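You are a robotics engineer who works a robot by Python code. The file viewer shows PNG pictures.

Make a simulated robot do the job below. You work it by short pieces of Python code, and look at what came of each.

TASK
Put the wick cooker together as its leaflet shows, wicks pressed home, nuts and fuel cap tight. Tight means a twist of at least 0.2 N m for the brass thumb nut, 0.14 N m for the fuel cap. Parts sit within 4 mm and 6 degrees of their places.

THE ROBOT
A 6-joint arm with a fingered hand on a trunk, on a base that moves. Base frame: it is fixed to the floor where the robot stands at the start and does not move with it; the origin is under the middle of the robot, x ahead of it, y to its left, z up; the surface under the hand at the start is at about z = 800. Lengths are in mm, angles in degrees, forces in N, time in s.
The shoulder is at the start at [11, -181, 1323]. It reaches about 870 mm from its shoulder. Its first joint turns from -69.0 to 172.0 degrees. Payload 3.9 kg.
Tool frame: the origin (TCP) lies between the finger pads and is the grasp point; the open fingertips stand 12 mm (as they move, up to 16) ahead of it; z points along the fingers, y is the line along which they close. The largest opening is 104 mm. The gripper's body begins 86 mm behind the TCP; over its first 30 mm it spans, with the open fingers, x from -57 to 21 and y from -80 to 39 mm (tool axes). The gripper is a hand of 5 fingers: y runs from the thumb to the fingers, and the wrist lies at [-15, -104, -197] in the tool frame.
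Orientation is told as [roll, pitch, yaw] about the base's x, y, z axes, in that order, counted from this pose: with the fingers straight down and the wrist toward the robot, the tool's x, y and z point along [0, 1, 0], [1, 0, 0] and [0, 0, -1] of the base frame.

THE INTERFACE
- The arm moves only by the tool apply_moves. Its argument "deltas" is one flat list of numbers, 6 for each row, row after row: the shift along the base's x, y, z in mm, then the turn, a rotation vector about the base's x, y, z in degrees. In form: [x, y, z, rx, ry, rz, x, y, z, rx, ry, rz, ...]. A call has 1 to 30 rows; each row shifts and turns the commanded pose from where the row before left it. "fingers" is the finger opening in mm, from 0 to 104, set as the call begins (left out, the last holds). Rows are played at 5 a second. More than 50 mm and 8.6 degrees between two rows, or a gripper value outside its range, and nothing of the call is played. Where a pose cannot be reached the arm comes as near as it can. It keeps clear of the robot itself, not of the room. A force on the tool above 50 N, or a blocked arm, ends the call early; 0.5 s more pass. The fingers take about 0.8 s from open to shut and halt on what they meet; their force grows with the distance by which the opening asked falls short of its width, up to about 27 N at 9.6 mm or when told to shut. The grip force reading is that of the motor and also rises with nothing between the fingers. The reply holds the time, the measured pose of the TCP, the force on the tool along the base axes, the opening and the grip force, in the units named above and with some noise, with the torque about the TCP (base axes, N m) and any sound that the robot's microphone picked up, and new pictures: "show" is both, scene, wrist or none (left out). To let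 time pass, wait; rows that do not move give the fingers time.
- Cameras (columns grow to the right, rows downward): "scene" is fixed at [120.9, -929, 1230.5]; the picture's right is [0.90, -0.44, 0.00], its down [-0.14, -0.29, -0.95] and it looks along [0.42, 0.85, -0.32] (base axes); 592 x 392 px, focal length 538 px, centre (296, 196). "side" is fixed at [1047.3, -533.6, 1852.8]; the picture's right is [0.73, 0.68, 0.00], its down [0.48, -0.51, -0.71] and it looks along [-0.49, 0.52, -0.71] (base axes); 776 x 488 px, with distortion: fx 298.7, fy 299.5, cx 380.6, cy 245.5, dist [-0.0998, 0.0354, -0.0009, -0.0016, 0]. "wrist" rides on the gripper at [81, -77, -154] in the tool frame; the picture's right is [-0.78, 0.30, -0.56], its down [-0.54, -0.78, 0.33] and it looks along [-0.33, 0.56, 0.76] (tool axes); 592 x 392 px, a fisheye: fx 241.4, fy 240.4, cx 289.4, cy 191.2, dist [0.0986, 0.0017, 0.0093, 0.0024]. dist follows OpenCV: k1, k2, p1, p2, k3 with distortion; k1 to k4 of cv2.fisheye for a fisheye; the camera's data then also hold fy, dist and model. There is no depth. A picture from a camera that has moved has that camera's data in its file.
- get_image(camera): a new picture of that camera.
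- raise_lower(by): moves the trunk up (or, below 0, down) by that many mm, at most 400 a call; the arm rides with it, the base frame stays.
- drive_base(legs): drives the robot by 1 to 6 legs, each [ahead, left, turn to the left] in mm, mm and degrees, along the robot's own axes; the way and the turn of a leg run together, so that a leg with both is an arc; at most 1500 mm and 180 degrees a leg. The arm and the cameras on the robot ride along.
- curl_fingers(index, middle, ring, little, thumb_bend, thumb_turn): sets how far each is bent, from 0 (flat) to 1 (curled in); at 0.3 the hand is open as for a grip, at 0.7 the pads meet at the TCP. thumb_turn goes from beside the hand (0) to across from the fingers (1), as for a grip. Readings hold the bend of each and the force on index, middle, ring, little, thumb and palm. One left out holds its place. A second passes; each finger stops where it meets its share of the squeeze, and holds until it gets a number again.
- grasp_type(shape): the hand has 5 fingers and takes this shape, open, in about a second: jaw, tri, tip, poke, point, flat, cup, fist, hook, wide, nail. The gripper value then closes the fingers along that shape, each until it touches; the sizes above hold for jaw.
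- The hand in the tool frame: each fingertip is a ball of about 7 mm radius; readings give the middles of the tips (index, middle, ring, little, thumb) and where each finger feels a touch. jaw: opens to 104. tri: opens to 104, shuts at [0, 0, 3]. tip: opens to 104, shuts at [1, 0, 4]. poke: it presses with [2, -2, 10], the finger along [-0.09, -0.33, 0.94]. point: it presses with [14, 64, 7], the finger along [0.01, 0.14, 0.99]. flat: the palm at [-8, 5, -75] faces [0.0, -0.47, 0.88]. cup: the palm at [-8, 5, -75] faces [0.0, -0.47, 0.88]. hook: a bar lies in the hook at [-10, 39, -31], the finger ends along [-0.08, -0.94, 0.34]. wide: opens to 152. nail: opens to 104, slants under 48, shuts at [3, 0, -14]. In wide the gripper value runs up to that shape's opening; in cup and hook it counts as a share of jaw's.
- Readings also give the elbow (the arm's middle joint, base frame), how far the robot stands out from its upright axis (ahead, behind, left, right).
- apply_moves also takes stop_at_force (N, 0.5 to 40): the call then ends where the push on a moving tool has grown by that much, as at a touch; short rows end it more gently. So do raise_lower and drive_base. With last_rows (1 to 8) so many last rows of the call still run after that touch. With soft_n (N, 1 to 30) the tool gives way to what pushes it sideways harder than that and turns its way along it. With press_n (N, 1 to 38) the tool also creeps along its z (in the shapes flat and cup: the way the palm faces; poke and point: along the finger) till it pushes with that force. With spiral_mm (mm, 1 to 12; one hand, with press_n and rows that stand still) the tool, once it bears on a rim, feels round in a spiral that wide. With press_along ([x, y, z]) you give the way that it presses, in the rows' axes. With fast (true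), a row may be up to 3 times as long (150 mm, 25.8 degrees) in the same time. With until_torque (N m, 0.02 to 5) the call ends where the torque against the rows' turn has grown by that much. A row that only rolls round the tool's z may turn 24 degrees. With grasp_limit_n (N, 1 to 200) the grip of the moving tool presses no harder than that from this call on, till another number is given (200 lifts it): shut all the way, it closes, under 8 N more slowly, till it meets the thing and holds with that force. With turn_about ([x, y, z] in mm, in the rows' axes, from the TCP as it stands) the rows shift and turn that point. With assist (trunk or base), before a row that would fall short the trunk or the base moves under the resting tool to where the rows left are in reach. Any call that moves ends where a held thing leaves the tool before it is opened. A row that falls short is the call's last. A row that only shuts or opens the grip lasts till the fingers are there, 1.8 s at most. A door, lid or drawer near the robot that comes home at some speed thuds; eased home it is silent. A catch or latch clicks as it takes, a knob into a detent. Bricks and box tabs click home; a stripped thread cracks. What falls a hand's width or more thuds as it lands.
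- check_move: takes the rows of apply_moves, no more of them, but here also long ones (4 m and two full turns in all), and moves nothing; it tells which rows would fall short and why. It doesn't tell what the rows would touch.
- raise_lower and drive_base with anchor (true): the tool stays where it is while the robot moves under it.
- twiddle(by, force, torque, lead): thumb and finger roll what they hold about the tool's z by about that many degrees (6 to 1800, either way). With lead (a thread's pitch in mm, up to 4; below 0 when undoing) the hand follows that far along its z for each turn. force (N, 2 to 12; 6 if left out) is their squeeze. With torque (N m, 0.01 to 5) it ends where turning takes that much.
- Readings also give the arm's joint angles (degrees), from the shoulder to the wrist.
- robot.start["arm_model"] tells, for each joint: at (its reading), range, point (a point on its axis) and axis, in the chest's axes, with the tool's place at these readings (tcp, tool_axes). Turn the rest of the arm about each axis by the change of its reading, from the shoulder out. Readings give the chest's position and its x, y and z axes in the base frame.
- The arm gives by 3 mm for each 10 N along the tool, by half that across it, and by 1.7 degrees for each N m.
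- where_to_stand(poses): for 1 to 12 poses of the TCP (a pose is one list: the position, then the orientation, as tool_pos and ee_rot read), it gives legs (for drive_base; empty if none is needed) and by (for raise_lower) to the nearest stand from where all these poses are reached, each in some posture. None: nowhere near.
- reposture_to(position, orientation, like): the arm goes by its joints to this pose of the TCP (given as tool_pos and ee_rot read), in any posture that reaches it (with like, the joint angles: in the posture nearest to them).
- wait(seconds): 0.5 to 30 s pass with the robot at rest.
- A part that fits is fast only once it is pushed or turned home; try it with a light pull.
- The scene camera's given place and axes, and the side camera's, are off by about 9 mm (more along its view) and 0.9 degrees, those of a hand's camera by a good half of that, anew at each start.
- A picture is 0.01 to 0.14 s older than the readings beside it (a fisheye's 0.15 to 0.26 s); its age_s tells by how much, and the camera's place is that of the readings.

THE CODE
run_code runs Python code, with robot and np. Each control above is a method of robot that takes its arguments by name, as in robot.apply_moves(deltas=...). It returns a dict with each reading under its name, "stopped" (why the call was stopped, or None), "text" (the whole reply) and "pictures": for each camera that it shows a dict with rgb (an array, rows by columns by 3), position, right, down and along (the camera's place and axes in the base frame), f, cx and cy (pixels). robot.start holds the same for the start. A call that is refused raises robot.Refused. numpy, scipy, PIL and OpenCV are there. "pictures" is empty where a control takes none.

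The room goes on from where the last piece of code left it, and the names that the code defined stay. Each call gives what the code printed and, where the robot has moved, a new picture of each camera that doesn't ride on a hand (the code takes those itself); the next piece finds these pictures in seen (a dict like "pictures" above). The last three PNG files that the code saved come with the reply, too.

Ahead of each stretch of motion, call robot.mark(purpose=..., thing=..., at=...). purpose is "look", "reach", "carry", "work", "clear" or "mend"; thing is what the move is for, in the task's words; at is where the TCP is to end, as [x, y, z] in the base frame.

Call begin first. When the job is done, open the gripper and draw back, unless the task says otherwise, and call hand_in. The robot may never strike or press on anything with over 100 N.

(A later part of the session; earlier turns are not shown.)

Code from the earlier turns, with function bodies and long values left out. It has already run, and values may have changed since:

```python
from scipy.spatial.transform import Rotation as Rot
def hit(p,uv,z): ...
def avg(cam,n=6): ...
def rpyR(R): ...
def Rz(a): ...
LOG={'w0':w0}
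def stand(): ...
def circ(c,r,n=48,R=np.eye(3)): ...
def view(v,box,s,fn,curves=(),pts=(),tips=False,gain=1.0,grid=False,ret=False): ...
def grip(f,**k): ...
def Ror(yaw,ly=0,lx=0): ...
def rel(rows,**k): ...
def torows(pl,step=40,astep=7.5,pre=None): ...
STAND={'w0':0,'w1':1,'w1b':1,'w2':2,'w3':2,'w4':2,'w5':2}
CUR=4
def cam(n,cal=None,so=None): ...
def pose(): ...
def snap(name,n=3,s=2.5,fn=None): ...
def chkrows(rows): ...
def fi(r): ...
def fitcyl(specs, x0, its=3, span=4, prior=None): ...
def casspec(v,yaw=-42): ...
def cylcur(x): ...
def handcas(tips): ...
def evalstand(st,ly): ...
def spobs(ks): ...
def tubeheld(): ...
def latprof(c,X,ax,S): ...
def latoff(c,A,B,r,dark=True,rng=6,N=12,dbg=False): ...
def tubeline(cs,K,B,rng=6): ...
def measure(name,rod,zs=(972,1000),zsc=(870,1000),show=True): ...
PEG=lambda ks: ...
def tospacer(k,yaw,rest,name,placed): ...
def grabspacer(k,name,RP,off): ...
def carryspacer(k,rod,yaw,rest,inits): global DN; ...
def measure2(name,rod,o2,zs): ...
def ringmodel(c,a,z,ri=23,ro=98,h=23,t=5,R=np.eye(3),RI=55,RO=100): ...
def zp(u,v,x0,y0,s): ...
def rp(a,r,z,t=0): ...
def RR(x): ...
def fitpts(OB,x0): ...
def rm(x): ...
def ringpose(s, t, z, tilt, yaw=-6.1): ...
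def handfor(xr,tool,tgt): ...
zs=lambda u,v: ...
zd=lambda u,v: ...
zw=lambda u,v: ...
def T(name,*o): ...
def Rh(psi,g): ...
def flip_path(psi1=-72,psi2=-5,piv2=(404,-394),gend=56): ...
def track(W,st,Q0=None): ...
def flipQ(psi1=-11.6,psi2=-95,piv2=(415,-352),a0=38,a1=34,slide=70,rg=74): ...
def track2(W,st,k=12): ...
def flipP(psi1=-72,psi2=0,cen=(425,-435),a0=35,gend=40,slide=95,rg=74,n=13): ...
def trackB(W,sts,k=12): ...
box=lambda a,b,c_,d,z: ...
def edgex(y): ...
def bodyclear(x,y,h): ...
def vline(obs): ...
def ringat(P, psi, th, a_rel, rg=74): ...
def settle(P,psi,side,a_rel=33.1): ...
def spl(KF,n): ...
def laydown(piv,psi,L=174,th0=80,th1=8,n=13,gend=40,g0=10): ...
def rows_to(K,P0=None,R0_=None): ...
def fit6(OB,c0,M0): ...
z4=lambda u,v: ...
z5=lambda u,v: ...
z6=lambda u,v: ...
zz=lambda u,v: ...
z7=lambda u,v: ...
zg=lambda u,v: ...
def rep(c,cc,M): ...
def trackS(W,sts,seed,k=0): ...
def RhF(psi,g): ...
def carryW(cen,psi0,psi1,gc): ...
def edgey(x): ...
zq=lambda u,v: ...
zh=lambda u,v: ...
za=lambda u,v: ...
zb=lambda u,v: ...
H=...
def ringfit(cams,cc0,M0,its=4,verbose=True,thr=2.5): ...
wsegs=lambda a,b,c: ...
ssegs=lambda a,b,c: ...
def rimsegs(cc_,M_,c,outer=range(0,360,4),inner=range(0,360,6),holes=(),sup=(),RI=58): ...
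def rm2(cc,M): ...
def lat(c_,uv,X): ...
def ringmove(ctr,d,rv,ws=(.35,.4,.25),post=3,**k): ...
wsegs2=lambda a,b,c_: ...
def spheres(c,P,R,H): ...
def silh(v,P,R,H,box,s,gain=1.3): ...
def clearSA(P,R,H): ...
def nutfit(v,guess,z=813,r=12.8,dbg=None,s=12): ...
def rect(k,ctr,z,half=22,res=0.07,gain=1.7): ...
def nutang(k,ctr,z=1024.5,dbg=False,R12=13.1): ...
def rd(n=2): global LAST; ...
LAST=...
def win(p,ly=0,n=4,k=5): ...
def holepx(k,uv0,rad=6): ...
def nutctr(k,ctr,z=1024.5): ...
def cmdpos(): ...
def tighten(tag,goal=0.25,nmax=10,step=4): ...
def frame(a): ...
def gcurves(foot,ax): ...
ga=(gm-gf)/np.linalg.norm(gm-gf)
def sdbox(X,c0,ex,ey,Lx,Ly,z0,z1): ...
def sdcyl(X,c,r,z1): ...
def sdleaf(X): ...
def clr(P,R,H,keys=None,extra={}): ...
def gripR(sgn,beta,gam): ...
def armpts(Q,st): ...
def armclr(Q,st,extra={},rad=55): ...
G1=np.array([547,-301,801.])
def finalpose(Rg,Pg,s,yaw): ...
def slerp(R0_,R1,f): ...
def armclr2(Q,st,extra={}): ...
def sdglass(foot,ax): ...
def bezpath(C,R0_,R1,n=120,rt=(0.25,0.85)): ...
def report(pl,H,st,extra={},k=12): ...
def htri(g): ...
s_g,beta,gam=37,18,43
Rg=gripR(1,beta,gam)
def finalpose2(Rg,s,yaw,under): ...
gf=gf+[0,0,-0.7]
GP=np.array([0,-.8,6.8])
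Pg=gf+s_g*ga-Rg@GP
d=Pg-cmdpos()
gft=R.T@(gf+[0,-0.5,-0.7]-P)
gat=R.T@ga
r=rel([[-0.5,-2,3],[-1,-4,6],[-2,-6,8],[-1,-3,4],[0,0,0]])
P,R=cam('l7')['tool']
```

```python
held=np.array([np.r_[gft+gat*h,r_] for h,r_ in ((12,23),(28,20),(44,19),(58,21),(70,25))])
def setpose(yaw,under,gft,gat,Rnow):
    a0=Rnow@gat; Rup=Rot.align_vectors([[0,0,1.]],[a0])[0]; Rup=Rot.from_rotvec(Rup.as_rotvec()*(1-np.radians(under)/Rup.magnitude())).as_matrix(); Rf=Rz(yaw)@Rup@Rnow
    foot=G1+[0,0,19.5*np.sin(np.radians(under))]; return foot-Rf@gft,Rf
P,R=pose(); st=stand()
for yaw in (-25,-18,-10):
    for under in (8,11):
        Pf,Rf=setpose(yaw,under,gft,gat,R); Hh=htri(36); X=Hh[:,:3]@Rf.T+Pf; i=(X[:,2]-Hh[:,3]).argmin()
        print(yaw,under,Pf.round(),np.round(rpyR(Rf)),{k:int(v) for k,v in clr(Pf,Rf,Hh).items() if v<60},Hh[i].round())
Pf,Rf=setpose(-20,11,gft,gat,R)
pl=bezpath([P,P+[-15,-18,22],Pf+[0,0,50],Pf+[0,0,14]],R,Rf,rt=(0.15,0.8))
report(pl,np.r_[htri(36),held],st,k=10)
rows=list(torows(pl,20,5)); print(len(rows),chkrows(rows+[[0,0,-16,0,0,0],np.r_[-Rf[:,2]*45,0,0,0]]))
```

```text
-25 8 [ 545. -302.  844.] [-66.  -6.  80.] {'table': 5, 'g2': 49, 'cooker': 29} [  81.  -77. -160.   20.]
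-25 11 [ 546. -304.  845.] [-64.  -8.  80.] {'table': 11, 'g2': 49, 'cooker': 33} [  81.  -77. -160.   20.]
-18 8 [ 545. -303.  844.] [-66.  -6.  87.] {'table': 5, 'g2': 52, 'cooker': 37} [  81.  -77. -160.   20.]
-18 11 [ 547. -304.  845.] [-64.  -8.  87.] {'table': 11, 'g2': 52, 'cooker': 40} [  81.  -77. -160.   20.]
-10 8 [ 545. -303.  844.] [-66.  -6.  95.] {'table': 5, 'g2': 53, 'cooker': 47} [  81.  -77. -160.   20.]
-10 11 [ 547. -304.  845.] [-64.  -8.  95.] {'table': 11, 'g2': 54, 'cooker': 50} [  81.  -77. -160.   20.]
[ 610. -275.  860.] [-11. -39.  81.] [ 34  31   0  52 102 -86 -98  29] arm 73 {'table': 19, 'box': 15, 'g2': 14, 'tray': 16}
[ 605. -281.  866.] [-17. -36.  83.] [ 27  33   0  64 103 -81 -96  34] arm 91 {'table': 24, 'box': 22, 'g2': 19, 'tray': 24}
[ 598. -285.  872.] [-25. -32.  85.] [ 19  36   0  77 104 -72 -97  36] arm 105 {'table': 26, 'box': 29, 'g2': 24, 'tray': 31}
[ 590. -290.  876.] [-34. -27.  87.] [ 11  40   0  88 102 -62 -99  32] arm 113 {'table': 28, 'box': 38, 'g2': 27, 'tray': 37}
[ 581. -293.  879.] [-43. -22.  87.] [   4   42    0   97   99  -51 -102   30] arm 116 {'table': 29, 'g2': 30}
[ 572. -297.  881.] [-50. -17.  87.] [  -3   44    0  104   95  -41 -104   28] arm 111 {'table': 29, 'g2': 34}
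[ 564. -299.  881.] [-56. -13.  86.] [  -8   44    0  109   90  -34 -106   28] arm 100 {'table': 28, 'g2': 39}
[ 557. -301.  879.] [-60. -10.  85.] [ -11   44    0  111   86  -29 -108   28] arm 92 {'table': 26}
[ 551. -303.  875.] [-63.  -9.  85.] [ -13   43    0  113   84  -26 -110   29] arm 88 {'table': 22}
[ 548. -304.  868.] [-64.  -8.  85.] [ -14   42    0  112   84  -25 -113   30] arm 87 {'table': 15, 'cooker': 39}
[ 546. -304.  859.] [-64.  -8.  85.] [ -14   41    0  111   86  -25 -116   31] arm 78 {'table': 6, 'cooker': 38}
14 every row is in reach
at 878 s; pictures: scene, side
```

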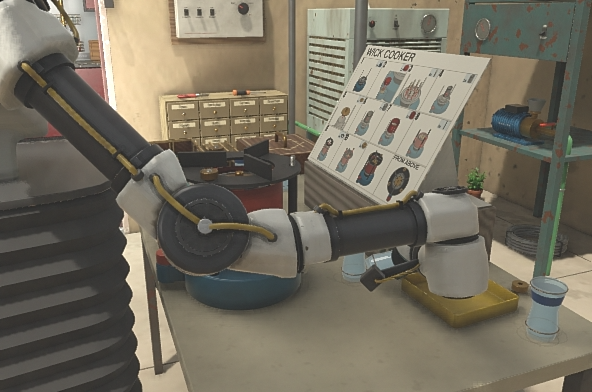

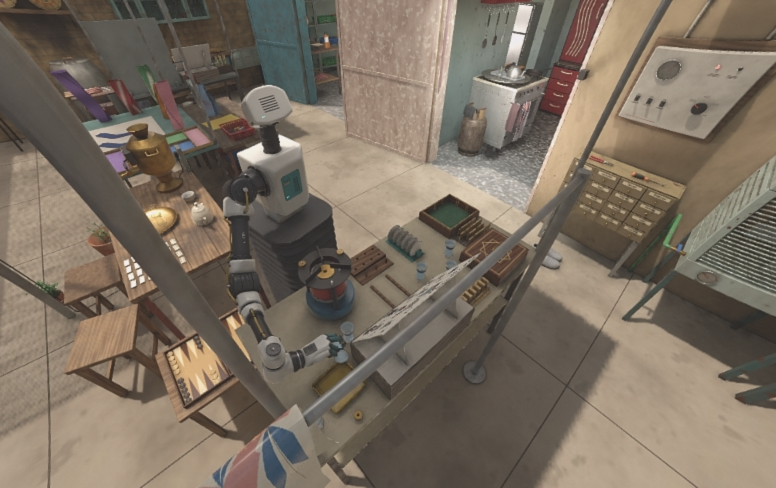

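```python
def setpose2(yaw,tilt):
    Pf,Rf=setpose(yaw,0,gft,gat,R); cdir=Rf@np.array([81,-77,-160.]); cdir[2]=0; cdir/=np.linalg.norm(cdir); ax=np.cross(cdir,[0,0,1.])
    Rf=Rot.from_rotvec(ax*np.radians(tilt)).as_matrix()@Rf; return G1+[0,0,19.5*np.sin(np.radians(tilt))]-Rf@gft,Rf
Pf,Rf=setpose2(-20,7); print(Pf,rpyR(Rf),{k:int(v) for k,v in clr(Pf,Rf,htri(36)).items() if v<60})
pl=bezpath([P,P+[-15,-18,22],Pf+[0,0,50],Pf+[0,0,14]],R,Rf,rt=(0.15,0.8))
report(pl,np.r_[htri(36),held],st,k=5)
rows=list(torows(pl,20,5)); t=chkrows(rows+[[0,0,-16,0,0,0],np.r_[-Rf[:,2]*45,0,0,0]]); print(t)
if t.startswith('every'):
    robot.mark(purpose='mend',thing='tipped tea glass',at=[float(v) for v in Pf.round()])
    r=rel(rows+[[0,0,0]]*2); fi(r); print(r['joint angles'])
    snap('l8',fn='a.png',s=2); P,R=cam('l8')['tool']
    view('l8',(200,150,360,300),6,'b.png',gain=1.5,curves=gcurves(P+R@gft,R@gat),tips=True)
    S16=avg('scene',8); view(S16,(250,215,450,340),6,'c.png',gain=1.4,curves=gcurves(P+R@gft,R@gat)[::6]+[circ(G1,19.5)])
```

```text
[ 545.9 -296.8  843.5] [-65.6   2.4  85.2] {'table': 17, 'g2': 45, 'cooker': 27}
[ 610. -275.  860.] [-11. -39.  81.] [ 34  31   0  52 102 -86 -98  29] arm 73 {'table': 19, 'box': 15, 'g2': 14, 'tray': 16}
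[ 598. -285.  872.] [-26. -30.  87.] [ 19  36   0  78 101 -72 -97  36] arm 110 {'table': 25, 'box': 28, 'g2': 23, 'tray': 31}
[ 581. -291.  879.] [-44. -16.  89.] [  4  41   0 100  91 -53 -99  31] arm 117 {'table': 28, 'g2': 27}
[ 564. -294.  880.] [-57.  -4.  87.] [  -7   40    0  112   74  -39 -101   32] arm 85 {'table': 27, 'g2': 34}
[ 551. -296.  873.] [-64.   1.  86.] [ -13   37    0  116   64  -33 -104   28] arm 70 {'table': 20, 'g2': 38, 'cooker': 30}
[ 546. -297.  857.] [-66.   2.  85.] [ -14   35    0  114   64  -31 -109   30] arm 67 {'table': 5, 'cooker': 27}
every row is in reach
t 882.5 P [547.1, -296.4, 858.6] rpy [-65.7, 2.1, 85.6] F [0.4, 1.0, -0.2] M [-0.03, 0.0, -0.02] gap 30.4 gf 8.2 heard None stop 
  tips [[8.9, 21.4, 3.1], [-8.9, 21.2, 3.7], [-25.2, -3.8, -65.7], [-37.5, -5.8, -71.3], [0.0, -24.3, 3.1]] 
  f [3.4, 3.2, 0.0, 0.1, 6.6, 0.0] touch [[9.7, 16.4, 3.0], [-10.0, 16.3, 3.0], None, None, [1.3, -19.6, 3.3]] bend [0.59, 0.6, 1.0, 1.0, 0.57, 1.0] meanF [0.04, -0.24, -0.71]
[-14.4, 35.4, 0.0, 116.9, 61.6, -30.3, -106.3]
at 882 s; pictures: scene, side, a.png, b.png, c.png
```

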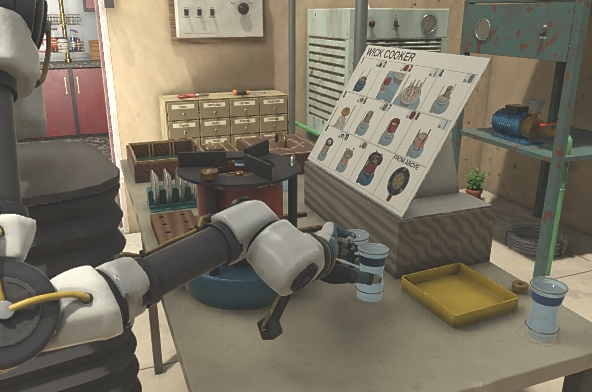

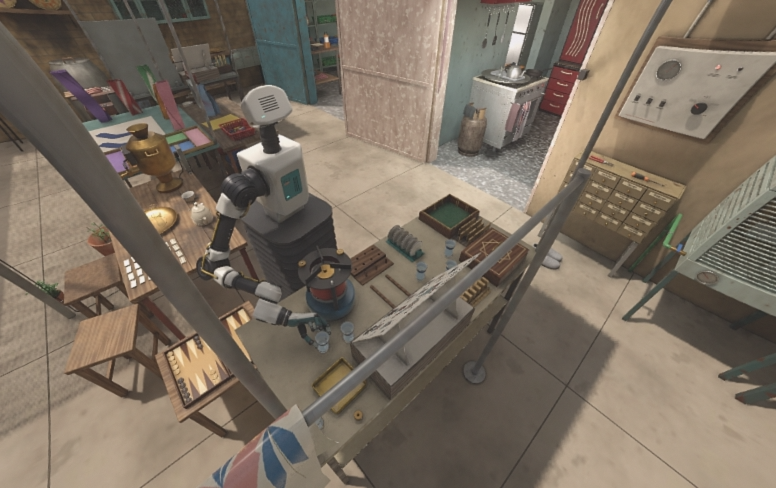

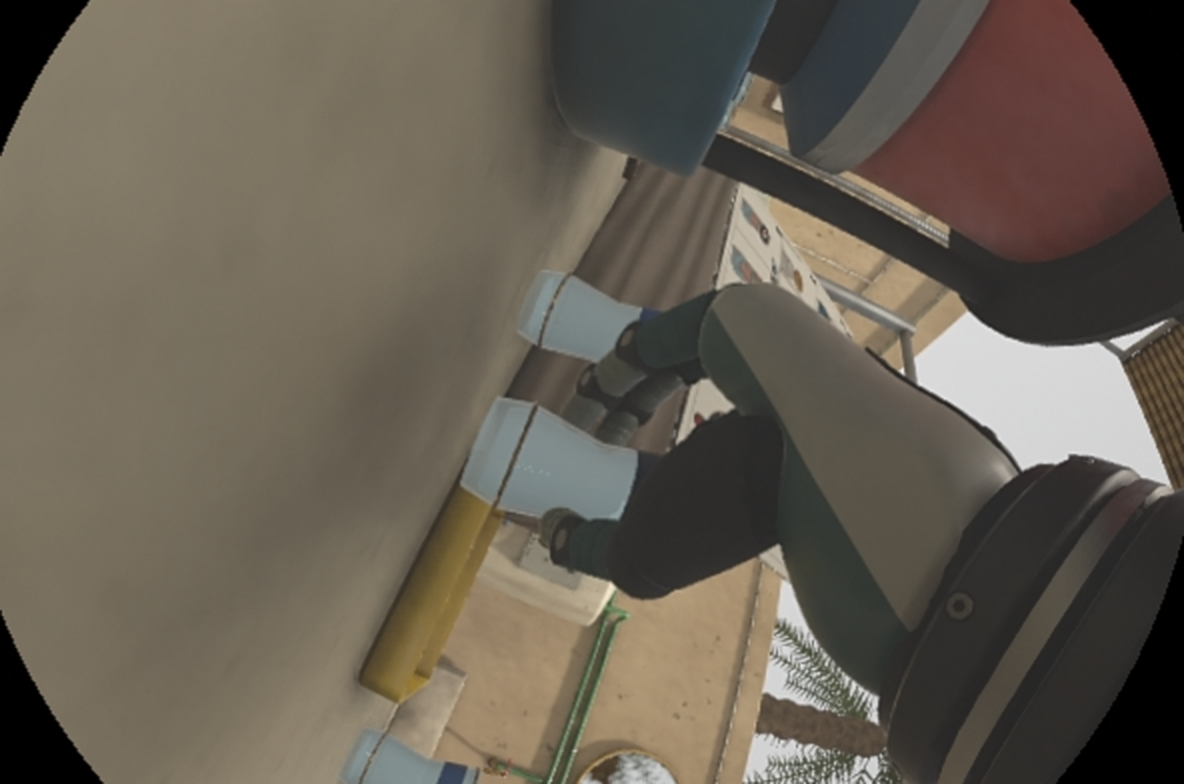

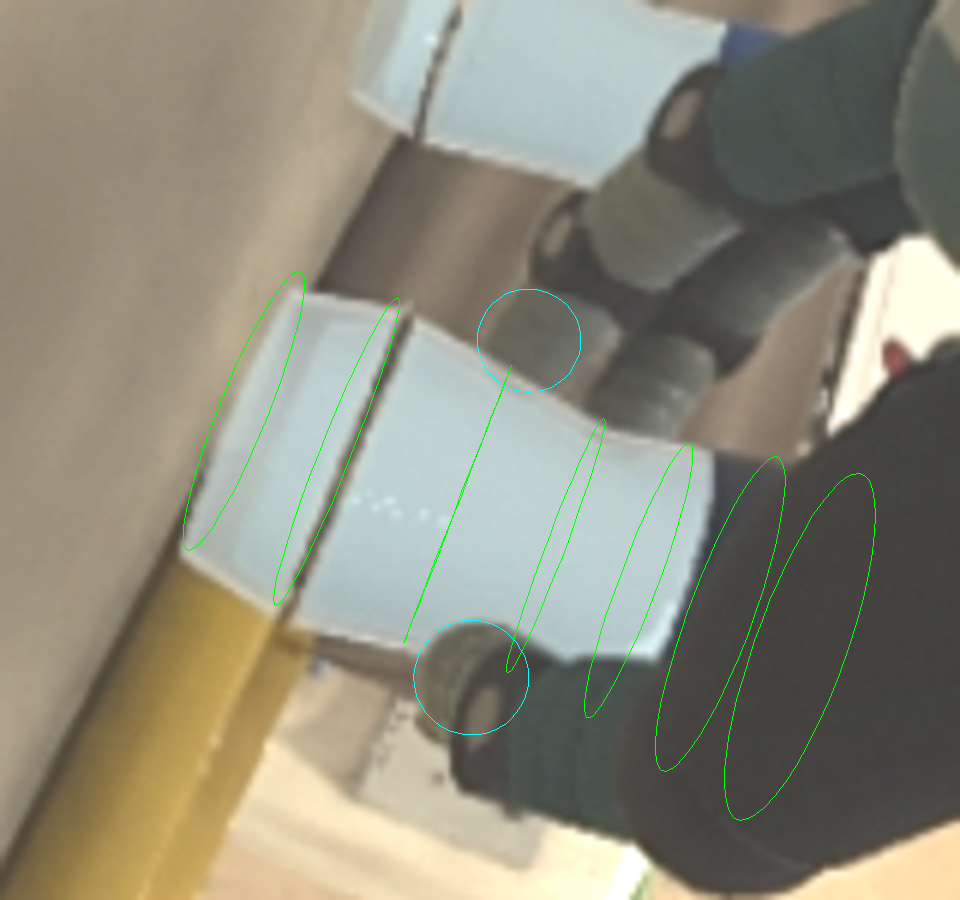

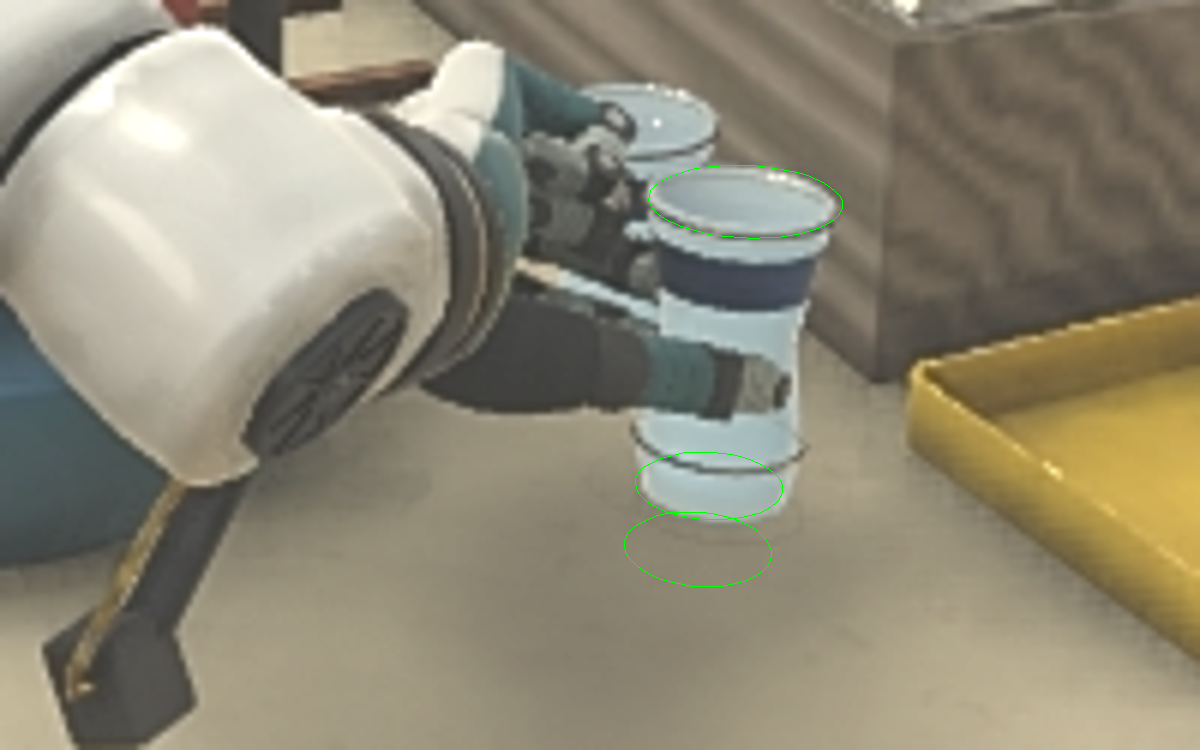

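```python
r=rel([[-0.5,0,-5],[-0.5,0,-5]]+[[0,0,-1.5]]*7,stop_at_force=3.2); fi(r); print(r['stopped'])
snap('l9'); P,R=cam('l9')['tool']; print((P+R@gft).round(1))
S16=avg('scene',8); view(S16,(250,215,450,360),6,'c.png',gain=1.4,curves=gcurves(G1,[0,0,1])[::6])
```

```text
t 884.7 P [545.3, -297.2, 844.0] rpy [-65.7, 2.1, 85.6] F [1.0, 0.4, 1.0] M [-0.02, -0.01, -0.04] gap 30.7 gf 7.8 heard None stop stopped in row 9: the force on the tool changed by as much as was aske
  tips [[7.9, 21.4, 3.4], [-8.6, 20.1, 2.3], [-25.2, -3.8, -65.7], [-37.5, -5.8, -71.3], [0.3, -23.8, 3.3]] 
  f [3.6, 3.0, 0.0, 0.0, 6.6, 0.0] touch [[8.9, 16.2, 3.7], [-9.7, 15.5, 1.9], None, None, [1.0, -19.1, 3.1]] bend [0.59, 0.6, 1.0, 1.0, 0.57, 1.0] meanF None
stopped in row 9: the force on the tool changed by as much as was asked; the commanded pose now lies on the row's line, as far along as the tool got
[ 547.3 -300.8  804.1]
at 885 s; pictures: scene, side, c.png
```

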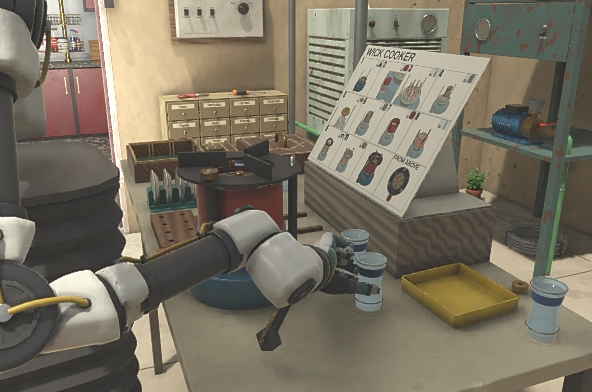

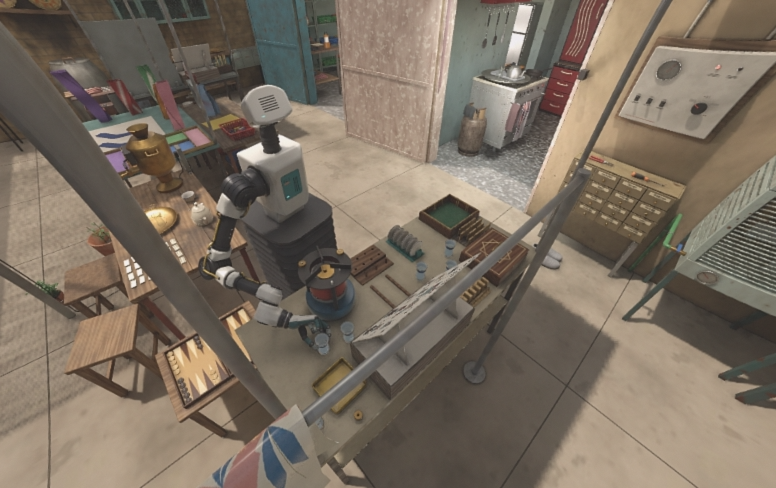

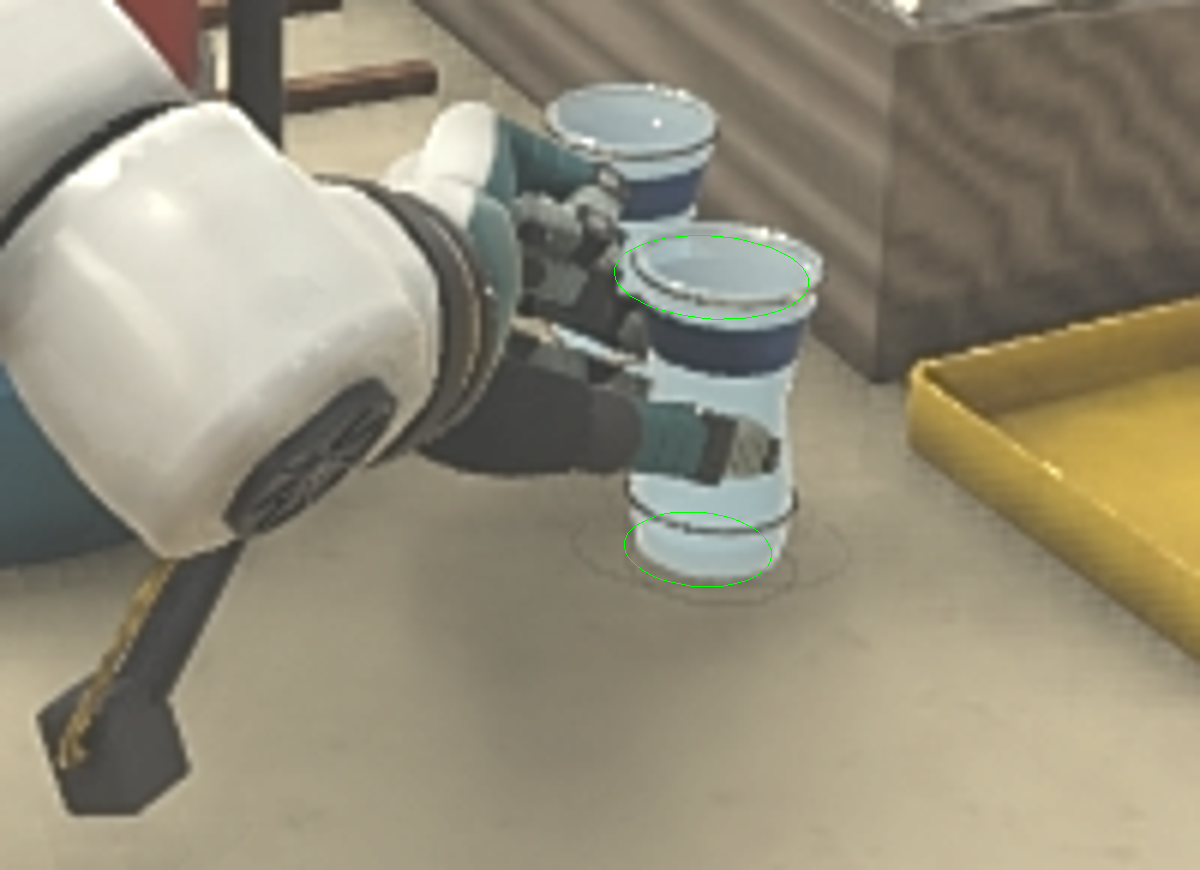

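```python
robot.mark(purpose='clear',thing='tipped tea glass',at=[495,-305,875])
r=grip(64); fi(r)
S17=avg('scene',8); view(S17,(250,215,450,360),6,'c.png',gain=1.4,curves=gcurves(G1,[0,0,1])[::6])
STG={'g1':sdglass(np.array([548,-300.5,801.]),np.array([0,0,1.]))}
P,R=pose(); st=stand()
for d_ in (0,15,30,45,60): print(d_,{k:int(v) for k,v in clr(P-R[:,2]*d_+[0,-max(d_-30,0)*0.4,0],R,htri(64),extra=STG).items() if v<40})
c=cam('l7'); 
X=T('nut2',(cam('l2'),zp(782,746,0,0,2)),(cam('i0'),zp(413,52,0,0,2)),(cam('l3'),zp(824,749,0,0,2)))
print('pole base',hit(cam('l1'),zp(645,657,0,0,2),0).round())
for h in (20,25,30,35):
    for yw in (0,15):
        st2=(st[0]-3,st[1],h,st[3]); W_=[(np.array([740,-395,930.]),Ror(yw)),(np.array([795,-375,875.]),Ror(yw)),(np.array([808.5,-372.5,814]),Ror(yw))]
        o=track(W_,st2,[25,45,0,65,45,-60,-10]); print(h,yw,int(bodyclear(*st2[:3])),o[:,7].round(),o[0,:7].round(),o[2,:7].round(),armclr2(o[:,:7],st2,STG).round())
```

```text
t 886.2 P [545.5, -297.2, 843.9] rpy [-65.7, 2.1, 85.6] F [-0.5, -0.5, -0.3] M [0.0, 0.0, 0.01] gap 63.8 gf 0.1 heard None stop 
  tips [[8.9, 39.4, 3.6], [-9.2, 39.5, 4.5], [-24.6, -6.6, -56.5], [-36.8, -7.4, -63.9], [-0.1, -39.8, 3.3]] 
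  f [0.0, 0.0, 0.1, 0.0, 0.0, 0.0] touch None bend [0.45, 0.46, 0.96, 0.97, 0.45, 0.99] meanF [-0.01, -0.06, 0.45]
0 {'table': 17, 'g2': 33, 'cooker': 27, 'g1': -4}
15 {'table': 23, 'cooker': 21, 'g1': 10}
30 {'table': 30, 'cooker': 15, 'g1': 17}
45 {'table': 36, 'cooker': 17, 'g1': 22}
60 {'cooker': 19, 'g1': 28}
nut2 [ 809.3 -374.9  811.1] [[-0.9, -0.9], [1.1, -2.0], [-3.0, -0.3]]
pole base [  815. -1278.     0.]
20 0 33 [ 29.  37. -99.] [ 30.  43.   0.  72.  33. -70.   8.] [ 54.  29.   0.  22.  23. -44. -11.] [85. 21. 18.]
20 15 33 [ 27.  20. -99.] [ 33.  45.   0.  68.  46. -70. -11.] [ 66.  30.   0.   2.  37. -42. -43.] [94. 60. 71.]
25 0 28 [ 18.  32. -99.] [ 18.  54.   0.  78.  42. -65.  16.] [ 49.  35.   0.  25.  28. -44. -10.] [111.  28.  14.]
25 15 28 [ 16.  31. -99.] [ 21.  56.   0.  73.  55. -64.  -4.] [ 52.  37.   0.  22.  42. -49. -35.] [95. 41. 32.]
30 0 25 [ 2. 24. 28.] [ -2.  70.   0.  83.  53. -53.  30.] [ 42.  41.   0.  30.  34. -45.  -7.] [111.  51.  13.]
30 15 25 [  0.  23. -99.] [  1.  72.   0.  78.  69. -50.   5.] [ 43.  43.   0.  30.  48. -50. -30.] [95. 56. 25.]
35 0 23 [-99. -99. -99.] [-28.  90.   0.  88.  68. -33.  45.] [-66. 124.   0.  59.  98.  13.  63.] [70. 82. 42.]
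35 15 23 [-99. -99. -99.] [-35.  97.   0.  83.  90. -21.  20.] [-66. 114.   0.  60.  69.  21.  68.] [90. 75. 76.]
at 886 s; pictures: scene, side, c.png
```

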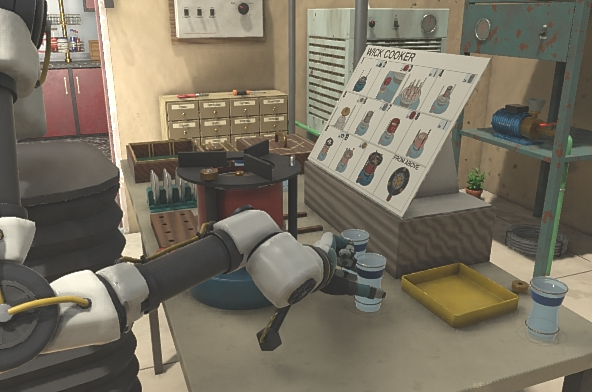

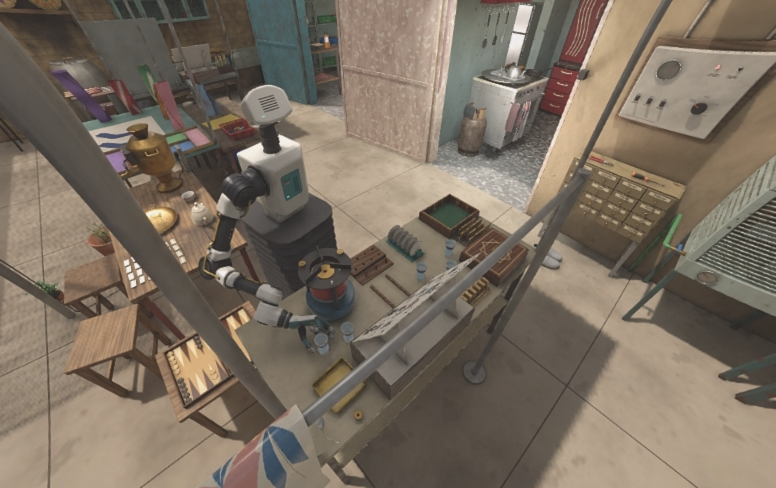

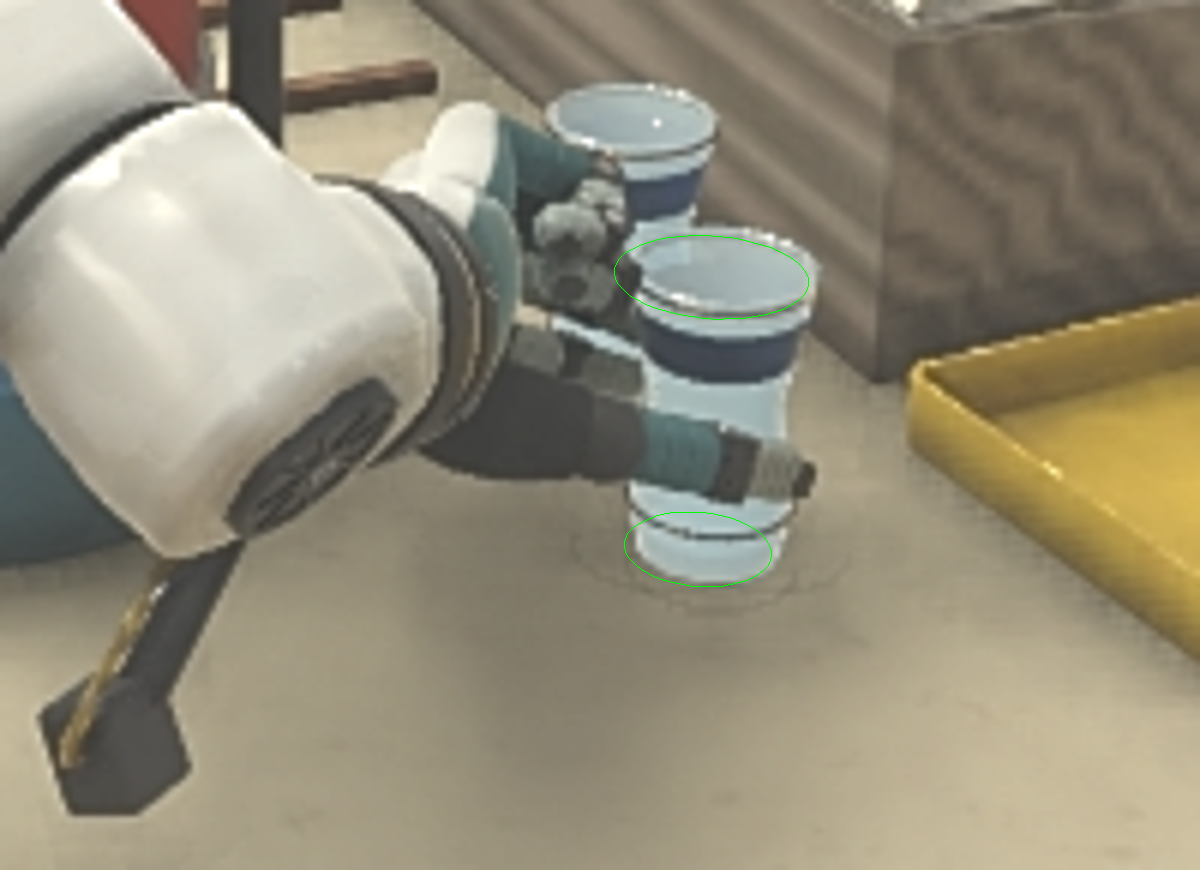

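```python
import inspect
print(pose(), stand(), cmdpos())
```

```text
(array([ 545.5, -297.2,  843.9]), array([[-0.4,  0.1,  0.9],
       [-0. ,  1. , -0.1],
       [-0.9, -0. , -0.4]])) (50.8, -42.9, 4.3, -73.90000000000009) [ 545.1 -296.9  841.8]
at 886 s; pictures: scene, side
```

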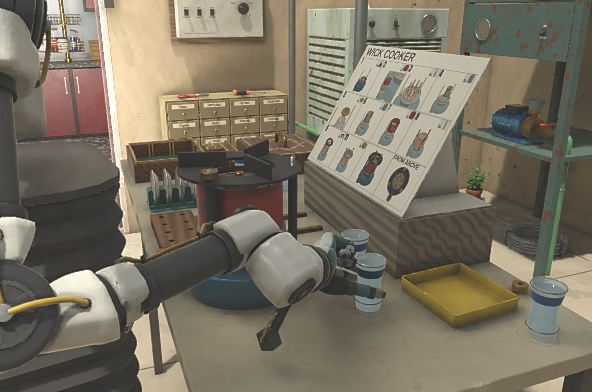

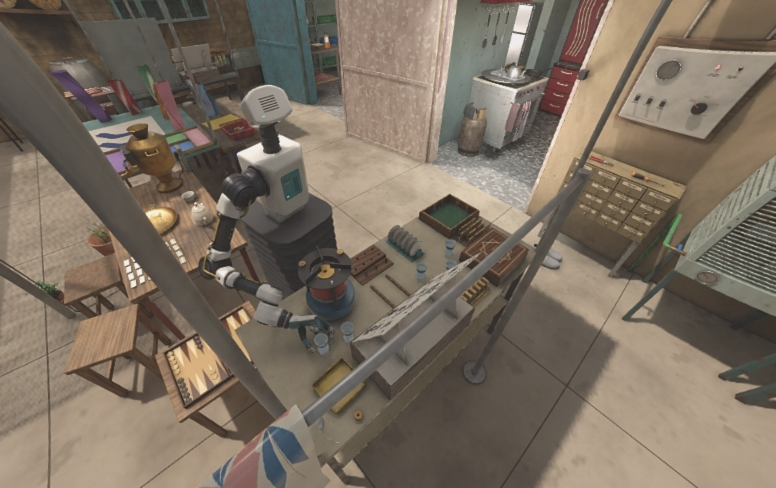

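```python
snap('m0','m0.png',2)
LOG['ms0']=avg('scene',6); STAND['ms0']=CUR
try:
    view('ms0',(250,200,450,360),5,'ms0.png')
except Exception as e: print(e)
P,R=pose(); print(P,R.round(3)); print(LAST['fingertips'], LAST['finger forces'], LAST.get('touch'))
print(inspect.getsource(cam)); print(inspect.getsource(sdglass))
H=htri(64); print(clr(P,R,H,extra=STG))
print(LAST['text'])
```

```text
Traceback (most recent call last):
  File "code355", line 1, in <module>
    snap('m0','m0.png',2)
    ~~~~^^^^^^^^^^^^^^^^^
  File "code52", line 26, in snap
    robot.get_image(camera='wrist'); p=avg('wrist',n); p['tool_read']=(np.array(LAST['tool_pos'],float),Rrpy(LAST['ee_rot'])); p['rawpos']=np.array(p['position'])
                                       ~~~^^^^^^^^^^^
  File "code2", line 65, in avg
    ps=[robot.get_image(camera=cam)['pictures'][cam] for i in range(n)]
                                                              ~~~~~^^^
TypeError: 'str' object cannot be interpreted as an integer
at 886 s; pictures: none, as the robot has not moved
```

```python
snap('m0',fn='m0.png',s=2)
LOG['ms0']=avg('scene',6); STAND['ms0']=CUR
try:
    view('ms0',(250,200,450,360),5,'ms0.png')
except Exception as e: print(e)
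P,R=pose(); print(P,R.round(3).tolist()); print(LAST['fingertips'], LAST['finger forces'], LAST.get('touch'))
H=htri(64); print(clr(P,R,H,extra=STG))
print(LAST['text'])
```

```text
[ 545.5 -297.2  843.9] [[-0.413, 0.077, 0.908], [-0.002, 0.996, -0.085], [-0.911, -0.037, -0.411]]
[[8.9, 39.4, 3.6], [-9.2, 39.5, 4.5], [-24.6, -6.6, -56.5], [-36.8, -7.4, -63.9], [-0.1, -39.8, 3.3]] [0.0, 0.0, 0.1, 0.0, 0.0, 0.0] None
{'table': 17.745557876175326, 'box': 82.59540413596915, 'leaf': 114.45041204296363, 'g2': 33.939218972907724, 'tray': 75.1326673595863, 'g3': 203.33029162976118, 'cooker': 27.9257139644383, 'pole': 296.16646252599446, 'g1': -4.544336593237697}
clock: 886.2
tool_pos: [545.5, -297.2, 843.9]
ee_rot: [-65.7, 2.1, 85.6]
wrist_force: [-0.5, -0.5, -0.3]
mean force: [-0.01, -0.06, 0.45]
moment: [0.0, 0.0, 0.01]
finger_gap: 63.8
gripper_force: 0.1
shape: tri
bend: [0.45, 0.46, 0.96, 0.97, 0.45, 0.99]
finger forces: [0.0, 0.0, 0.1, 0.0, 0.0, 0.0]
fingertips: [[8.9, 39.4, 3.6], [-9.2, 39.5, 4.5], [-24.6, -6.6, -56.5], [-36.8, -7.4, -63.9], [-0.1, -39.8, 3.3]]
joint angles: [-14.3, 33.9, 0.0, 114.7, 64.2, -30.0, -110.8]
elbow: [49.3, -411.2, 976.0]
joints allow a turn about the tool's z of: [20.0, -90.0]
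trunk travel left (down, up): [-352.0, 105.0]
robot x, y, heading: [50.8, -42.9, 4.3]
stands out: [498.0, 324.0, 294.0, 441.0]
chest position: [28.8, -49.9, 1249.1]
chest axes: [[0.9963, 0.0803, -0.0303], [-0.0802, 0.9968, 0.0031], [0.0304, -0.0006, 0.9995]]
at 886 s; pictures: m0.png, ms0.png
```

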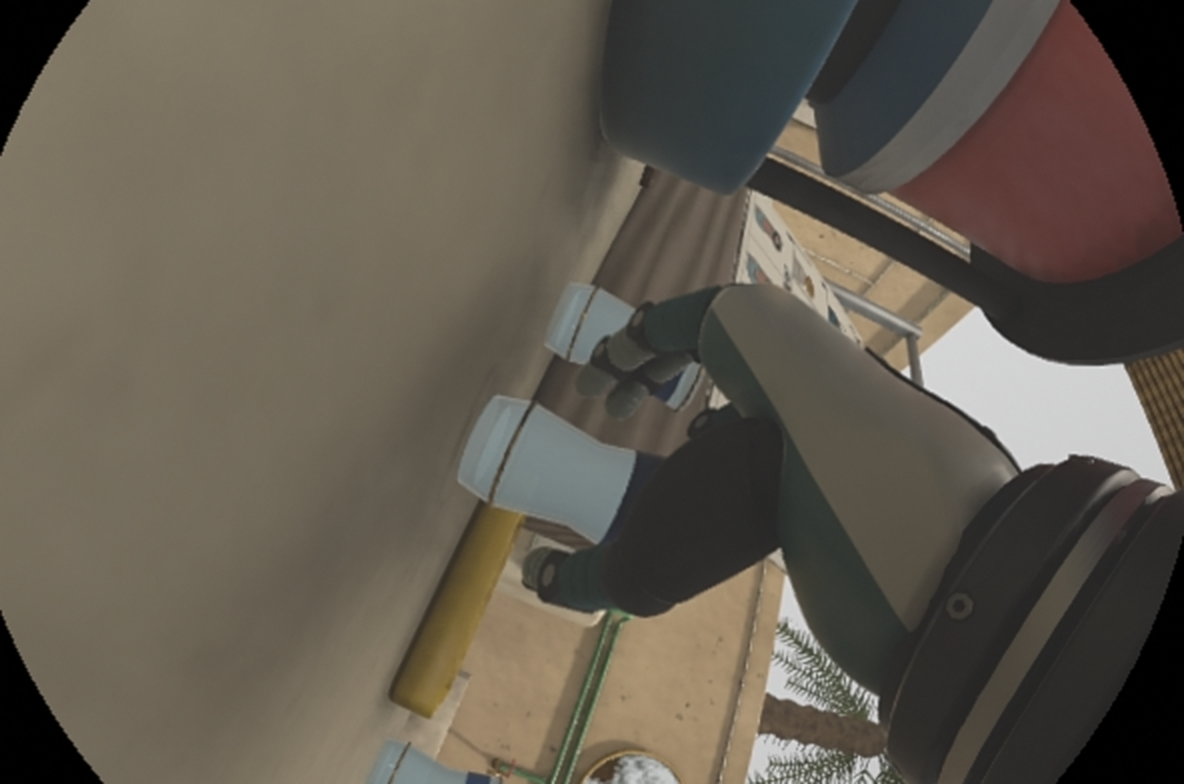

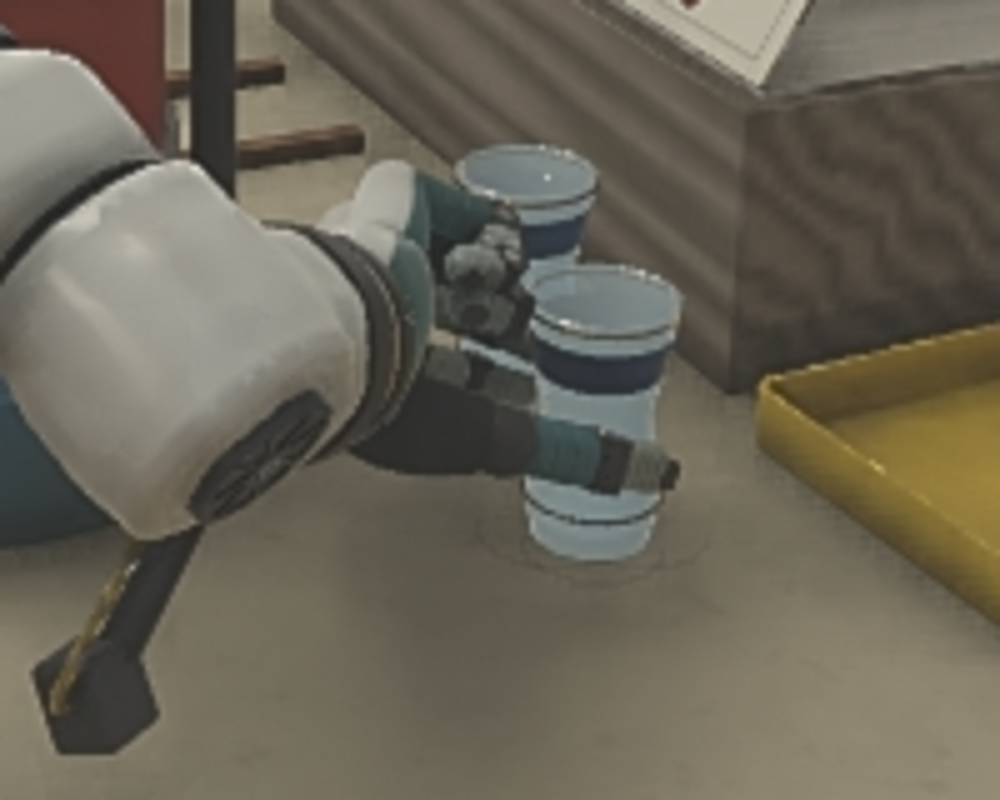

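```python
P0,R0_=pose(); st=stand(); H=htri(70)
z=R0_[:,2]
best=[]
for b1 in (45,55,65):
  for up in (0,10,20):
    for dy in (0,-8,-15):
        P1=P0-z*b1+[0,dy,up]; c=clr(P1,R0_,H,extra=STG); o=track([(P0,R0_),(P1,R0_)],st,LAST['joint angles']); a=armclr2(o[:,:7],st,STG)
        print(b1,up,dy,P1.round(),{k:int(v) for k,v in c.items() if v<40},o[-1].round().astype(int),a.round())
```

```text
45 0 0 [ 505. -293.  862.] {'table': 36, 'cooker': 11, 'g1': 27} [ -23   39    0  121   62  -25 -105   23] [70. 68.]
45 0 -8 [ 505. -301.  862.] {'table': 36, 'cooker': 19, 'g1': 23} [ -24   42    0  120   64  -23 -105   24] [70. 76.]
45 0 -15 [ 505. -308.  862.] {'table': 36, 'cooker': 25, 'g1': 18} [ -24   44    0  120   66  -21 -106   24] [70. 83.]
45 10 0 [ 505. -293.  872.] {'cooker': 11, 'g1': 25} [ -23   40    0  122   60  -25 -101   22] [70. 68.]
45 10 -8 [ 505. -301.  872.] {'cooker': 19, 'g1': 21} [ -24   43    0  122   62  -23 -101   22] [70. 76.]
45 10 -15 [ 505. -308.  872.] {'cooker': 25, 'g1': 15} [ -25   45    0  121   64  -21 -102   23] [70. 83.]
45 20 0 [ 505. -293.  882.] {'cooker': 11, 'g1': 23} [-24  42   0 124  58 -24 -98  20] [70. 68.]
45 20 -8 [ 505. -301.  882.] {'cooker': 19, 'g1': 20} [-25  44   0 123  60 -22 -98  21] [70. 76.]
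45 20 -15 [ 505. -308.  882.] {'cooker': 25, 'g1': 15} [-25  47   0 123  61 -20 -98  21] [70. 83.]
55 0 0 [ 496. -293.  867.] {'cooker': 8, 'g1': 33} [ -25   40    0  123   60  -23 -102   21] [70. 69.]
55 0 -8 [ 496. -301.  867.] {'cooker': 16, 'g1': 29} [ -26   43    0  122   62  -21 -102   22] [70. 77.]
55 0 -15 [ 496. -308.  867.] {'cooker': 22, 'g1': 24} [ -27   45    0  122   64  -19 -103   22] [70. 84.]
55 10 0 [ 496. -293.  877.] {'cooker': 8, 'g1': 31} [-26  42   0 124  58 -23 -99  20] [70. 69.]
55 10 -8 [ 496. -301.  877.] {'cooker': 16, 'g1': 27} [-27  44   0 123  59 -21 -99  21] [70. 77.]
55 10 -15 [ 496. -308.  877.] {'cooker': 22, 'g1': 22} [-27  47   0 123  61 -19 -99  21] [70. 84.]
55 20 0 [ 496. -293.  887.] {'cooker': 8, 'g1': 30} [-26  43   0 125  55 -22 -95  19] [70. 69.]
55 20 -8 [ 496. -301.  887.] {'cooker': 16, 'g1': 28} [-27  46   0 125  57 -20 -95  19] [70. 77.]
55 20 -15 [ 496. -308.  887.] {'cooker': 22, 'g1': 24} [-28  48   0 124  58 -18 -94  20] [70. 84.]
65 0 0 [ 487. -292.  871.] {'cooker': 5, 'g1': 39} [-28  42   0 124  58 -22 -99  20] [70. 70.]
65 0 -8 [ 487. -300.  871.] {'cooker': 13, 'g1': 35} [-28  44   0 124  59 -19 -99  20] [70. 78.]
65 0 -15 [ 487. -307.  871.] {'cooker': 20, 'g1': 31} [ -29   47    0  123   61  -17 -100   21] [70. 85.]
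65 10 0 [ 487. -292.  881.] {'cooker': 5, 'g1': 37} [-28  43   0 126  55 -21 -96  18] [70. 70.]
65 10 -8 [ 487. -300.  881.] {'cooker': 13, 'g1': 34} [-29  46   0 125  57 -19 -95  19] [70. 78.]
65 10 -15 [ 487. -307.  881.] {'cooker': 20, 'g1': 30} [-30  48   0 125  58 -16 -95  19] [70. 85.]
65 20 0 [ 487. -292.  891.] {'cooker': 5, 'g1': 38} [-29  45   0 127  53 -21 -92  17] [70. 70.]
65 20 -8 [ 487. -300.  891.] {'cooker': 13, 'g1': 36} [-30  48   0 126  53 -18 -91  18] [70. 78.]
65 20 -15 [ 487. -307.  891.] {'cooker': 20, 'g1': 32} [-31  50   0 126  54 -16 -90  18] [70. 85.]
at 886 s; pictures: none, as the robot has not moved
```

```python
P0,R0_=pose(); st=stand(); H=htri(72); z=R0_[:,2]
PA=P0-z*40+[0,-6,2]; PE=np.array([750,-392,935.]); RE=Ror(15)
def mkp(C,rt):
    pl=bezpath(C,R0_,RE,n=120,rt=rt); return pl
for C,rt in [([PA,PA+[-10,-22,60],[540,-400,975],[660,-395,965],PE],(0.0,0.6)),([PA,PA+[-5,-25,70],[580,-380,990],[680,-390,960],PE],(0.1,0.7))]:
    pl=mkp(C,rt); report(pl,H,st,STG,k=15); print()
```

```text
[ 509. -300.  862.] [-66.   2.  86.] [ -22   41    0  120   64  -24 -105   24] arm 74 {'table': 36, 'cooker': 18, 'g1': 22}
[ 508. -307.  878.] [-65.   1.  84.] [-24  44   0 122  60 -22 -97  22] arm 79 {'cooker': 24, 'g1': 13}
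[ 510. -316.  893.] [-62.  -1.  81.] [-25  47   0 123  52 -22 -82  21] arm 84 {'cooker': 31, 'g1': 10}
[ 514. -327.  907.] [-57.  -3.  76.] [-24  50   0 124  43 -23 -65  20] arm 88 {'g1': 12}
[ 522. -338.  920.] [-51.  -6.  70.] [-22  52   0 124  38 -27 -50  20] arm 92 {'g1': 27}
[ 533. -349.  931.] [-45.  -8.  63.] [-18  53   0 124  37 -33 -38  19] arm 96 {}
[ 546. -360.  940.] [-37.  -9.  55.] [-11  51   0 122  40 -42 -31  21] arm 105 {}
[ 563. -369.  947.] [-30. -10.  47.] [ -3  48   0 119  42 -53 -26  24] arm 118 {}
[ 582. -377.  952.] [-23.  -9.  39.] [  6  43   0 114  43 -63 -23  29] arm 134 {}
[ 603. -383.  956.] [-16.  -8.  33.] [ 15  38   0 107  42 -71 -21  34] arm 153 {}
[ 626. -388.  957.] [-11.  -6.  27.] [ 23  34   0  99  40 -77 -19  38] arm 134 {}
[ 651. -391.  956.] [-7. -4. 22.] [ 31  30   0  90  37 -80 -19  35] arm 110 {}
[ 677. -393.  953.] [-4. -2. 19.] [ 38  27   0  79  34 -80 -20  35] arm 84 {}
[ 703. -393.  948.] [-1. -1. 17.] [ 45  24   0  68  31 -78 -21  37] arm 60 {}
[ 728. -393.  942.] [-0. -0. 15.] [ 52  22   0  54  29 -74 -24  40] arm 48 {}
[ 750. -392.  935.] [ 0.  0. 15.] [ 60  20   0  39  27 -67 -28  37] arm 58 {}

[ 509. -300.  862.] [-66.   2.  86.] [ -22   41    0  120   64  -24 -105   24] arm 74 {'table': 36, 'cooker': 18, 'g1': 22}
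[ 510. -307.  881.] [-63.   0.  83.] [-23  43   0 122  56 -24 -92  22] arm 77 {'cooker': 24, 'g1': 12}
[ 515. -316.  898.] [-59.  -2.  78.] [-23  45   0 124  47 -25 -75  20] arm 79 {'cooker': 31, 'g1': 8}
[ 523. -325.  914.] [-54.  -5.  72.] [-20  47   0 125  41 -29 -59  19] arm 81 {'g1': 20}
[ 534. -335.  927.] [-47.  -7.  65.] [-16  47   0 124  38 -36 -46  20] arm 84 {'g1': 35}
[ 549. -344.  939.] [-40.  -9.  58.] [ -9  46   0 123  39 -45 -37  21] arm 91 {}
[ 565. -353.  948.] [-32. -10.  50.] [ -2  44   0 120  40 -55 -31  24] arm 103 {}
[ 584. -361.  955.] [-25.  -9.  42.] [  7  40   0 116  40 -64 -26  28] arm 120 {}
[ 604. -368.  959.] [-19.  -8.  35.] [ 15  36   0 109  40 -71 -23  35] arm 139 {}
[ 625. -375.  960.] [-13.  -7.  29.] [ 22  33   0 102  38 -77 -21  38] arm 128 {}
[ 647. -380.  960.] [-9. -5. 24.] [ 29  30   0  93  36 -80 -19  35] arm 108 {}
[ 669. -385.  957.] [-5. -3. 21.] [ 35  27   0  84  34 -81 -19  34] arm 88 {}
[ 691. -388.  953.] [-3. -2. 18.] [ 41  25   0  74  32 -80 -20  35] arm 67 {}
[ 712. -390.  947.] [-1. -1. 16.] [ 47  23   0  64  30 -77 -22  38] arm 52 {}
[ 733. -391.  941.] [-0. -0. 15.] [ 54  21   0  52  28 -73 -24  40] arm 48 {}
[ 750. -392.  935.] [ 0.  0. 15.] [ 60  20   0  39  27 -67 -28  37] arm 58 {}
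at 886 s; pictures: none, as the robot has not moved
```

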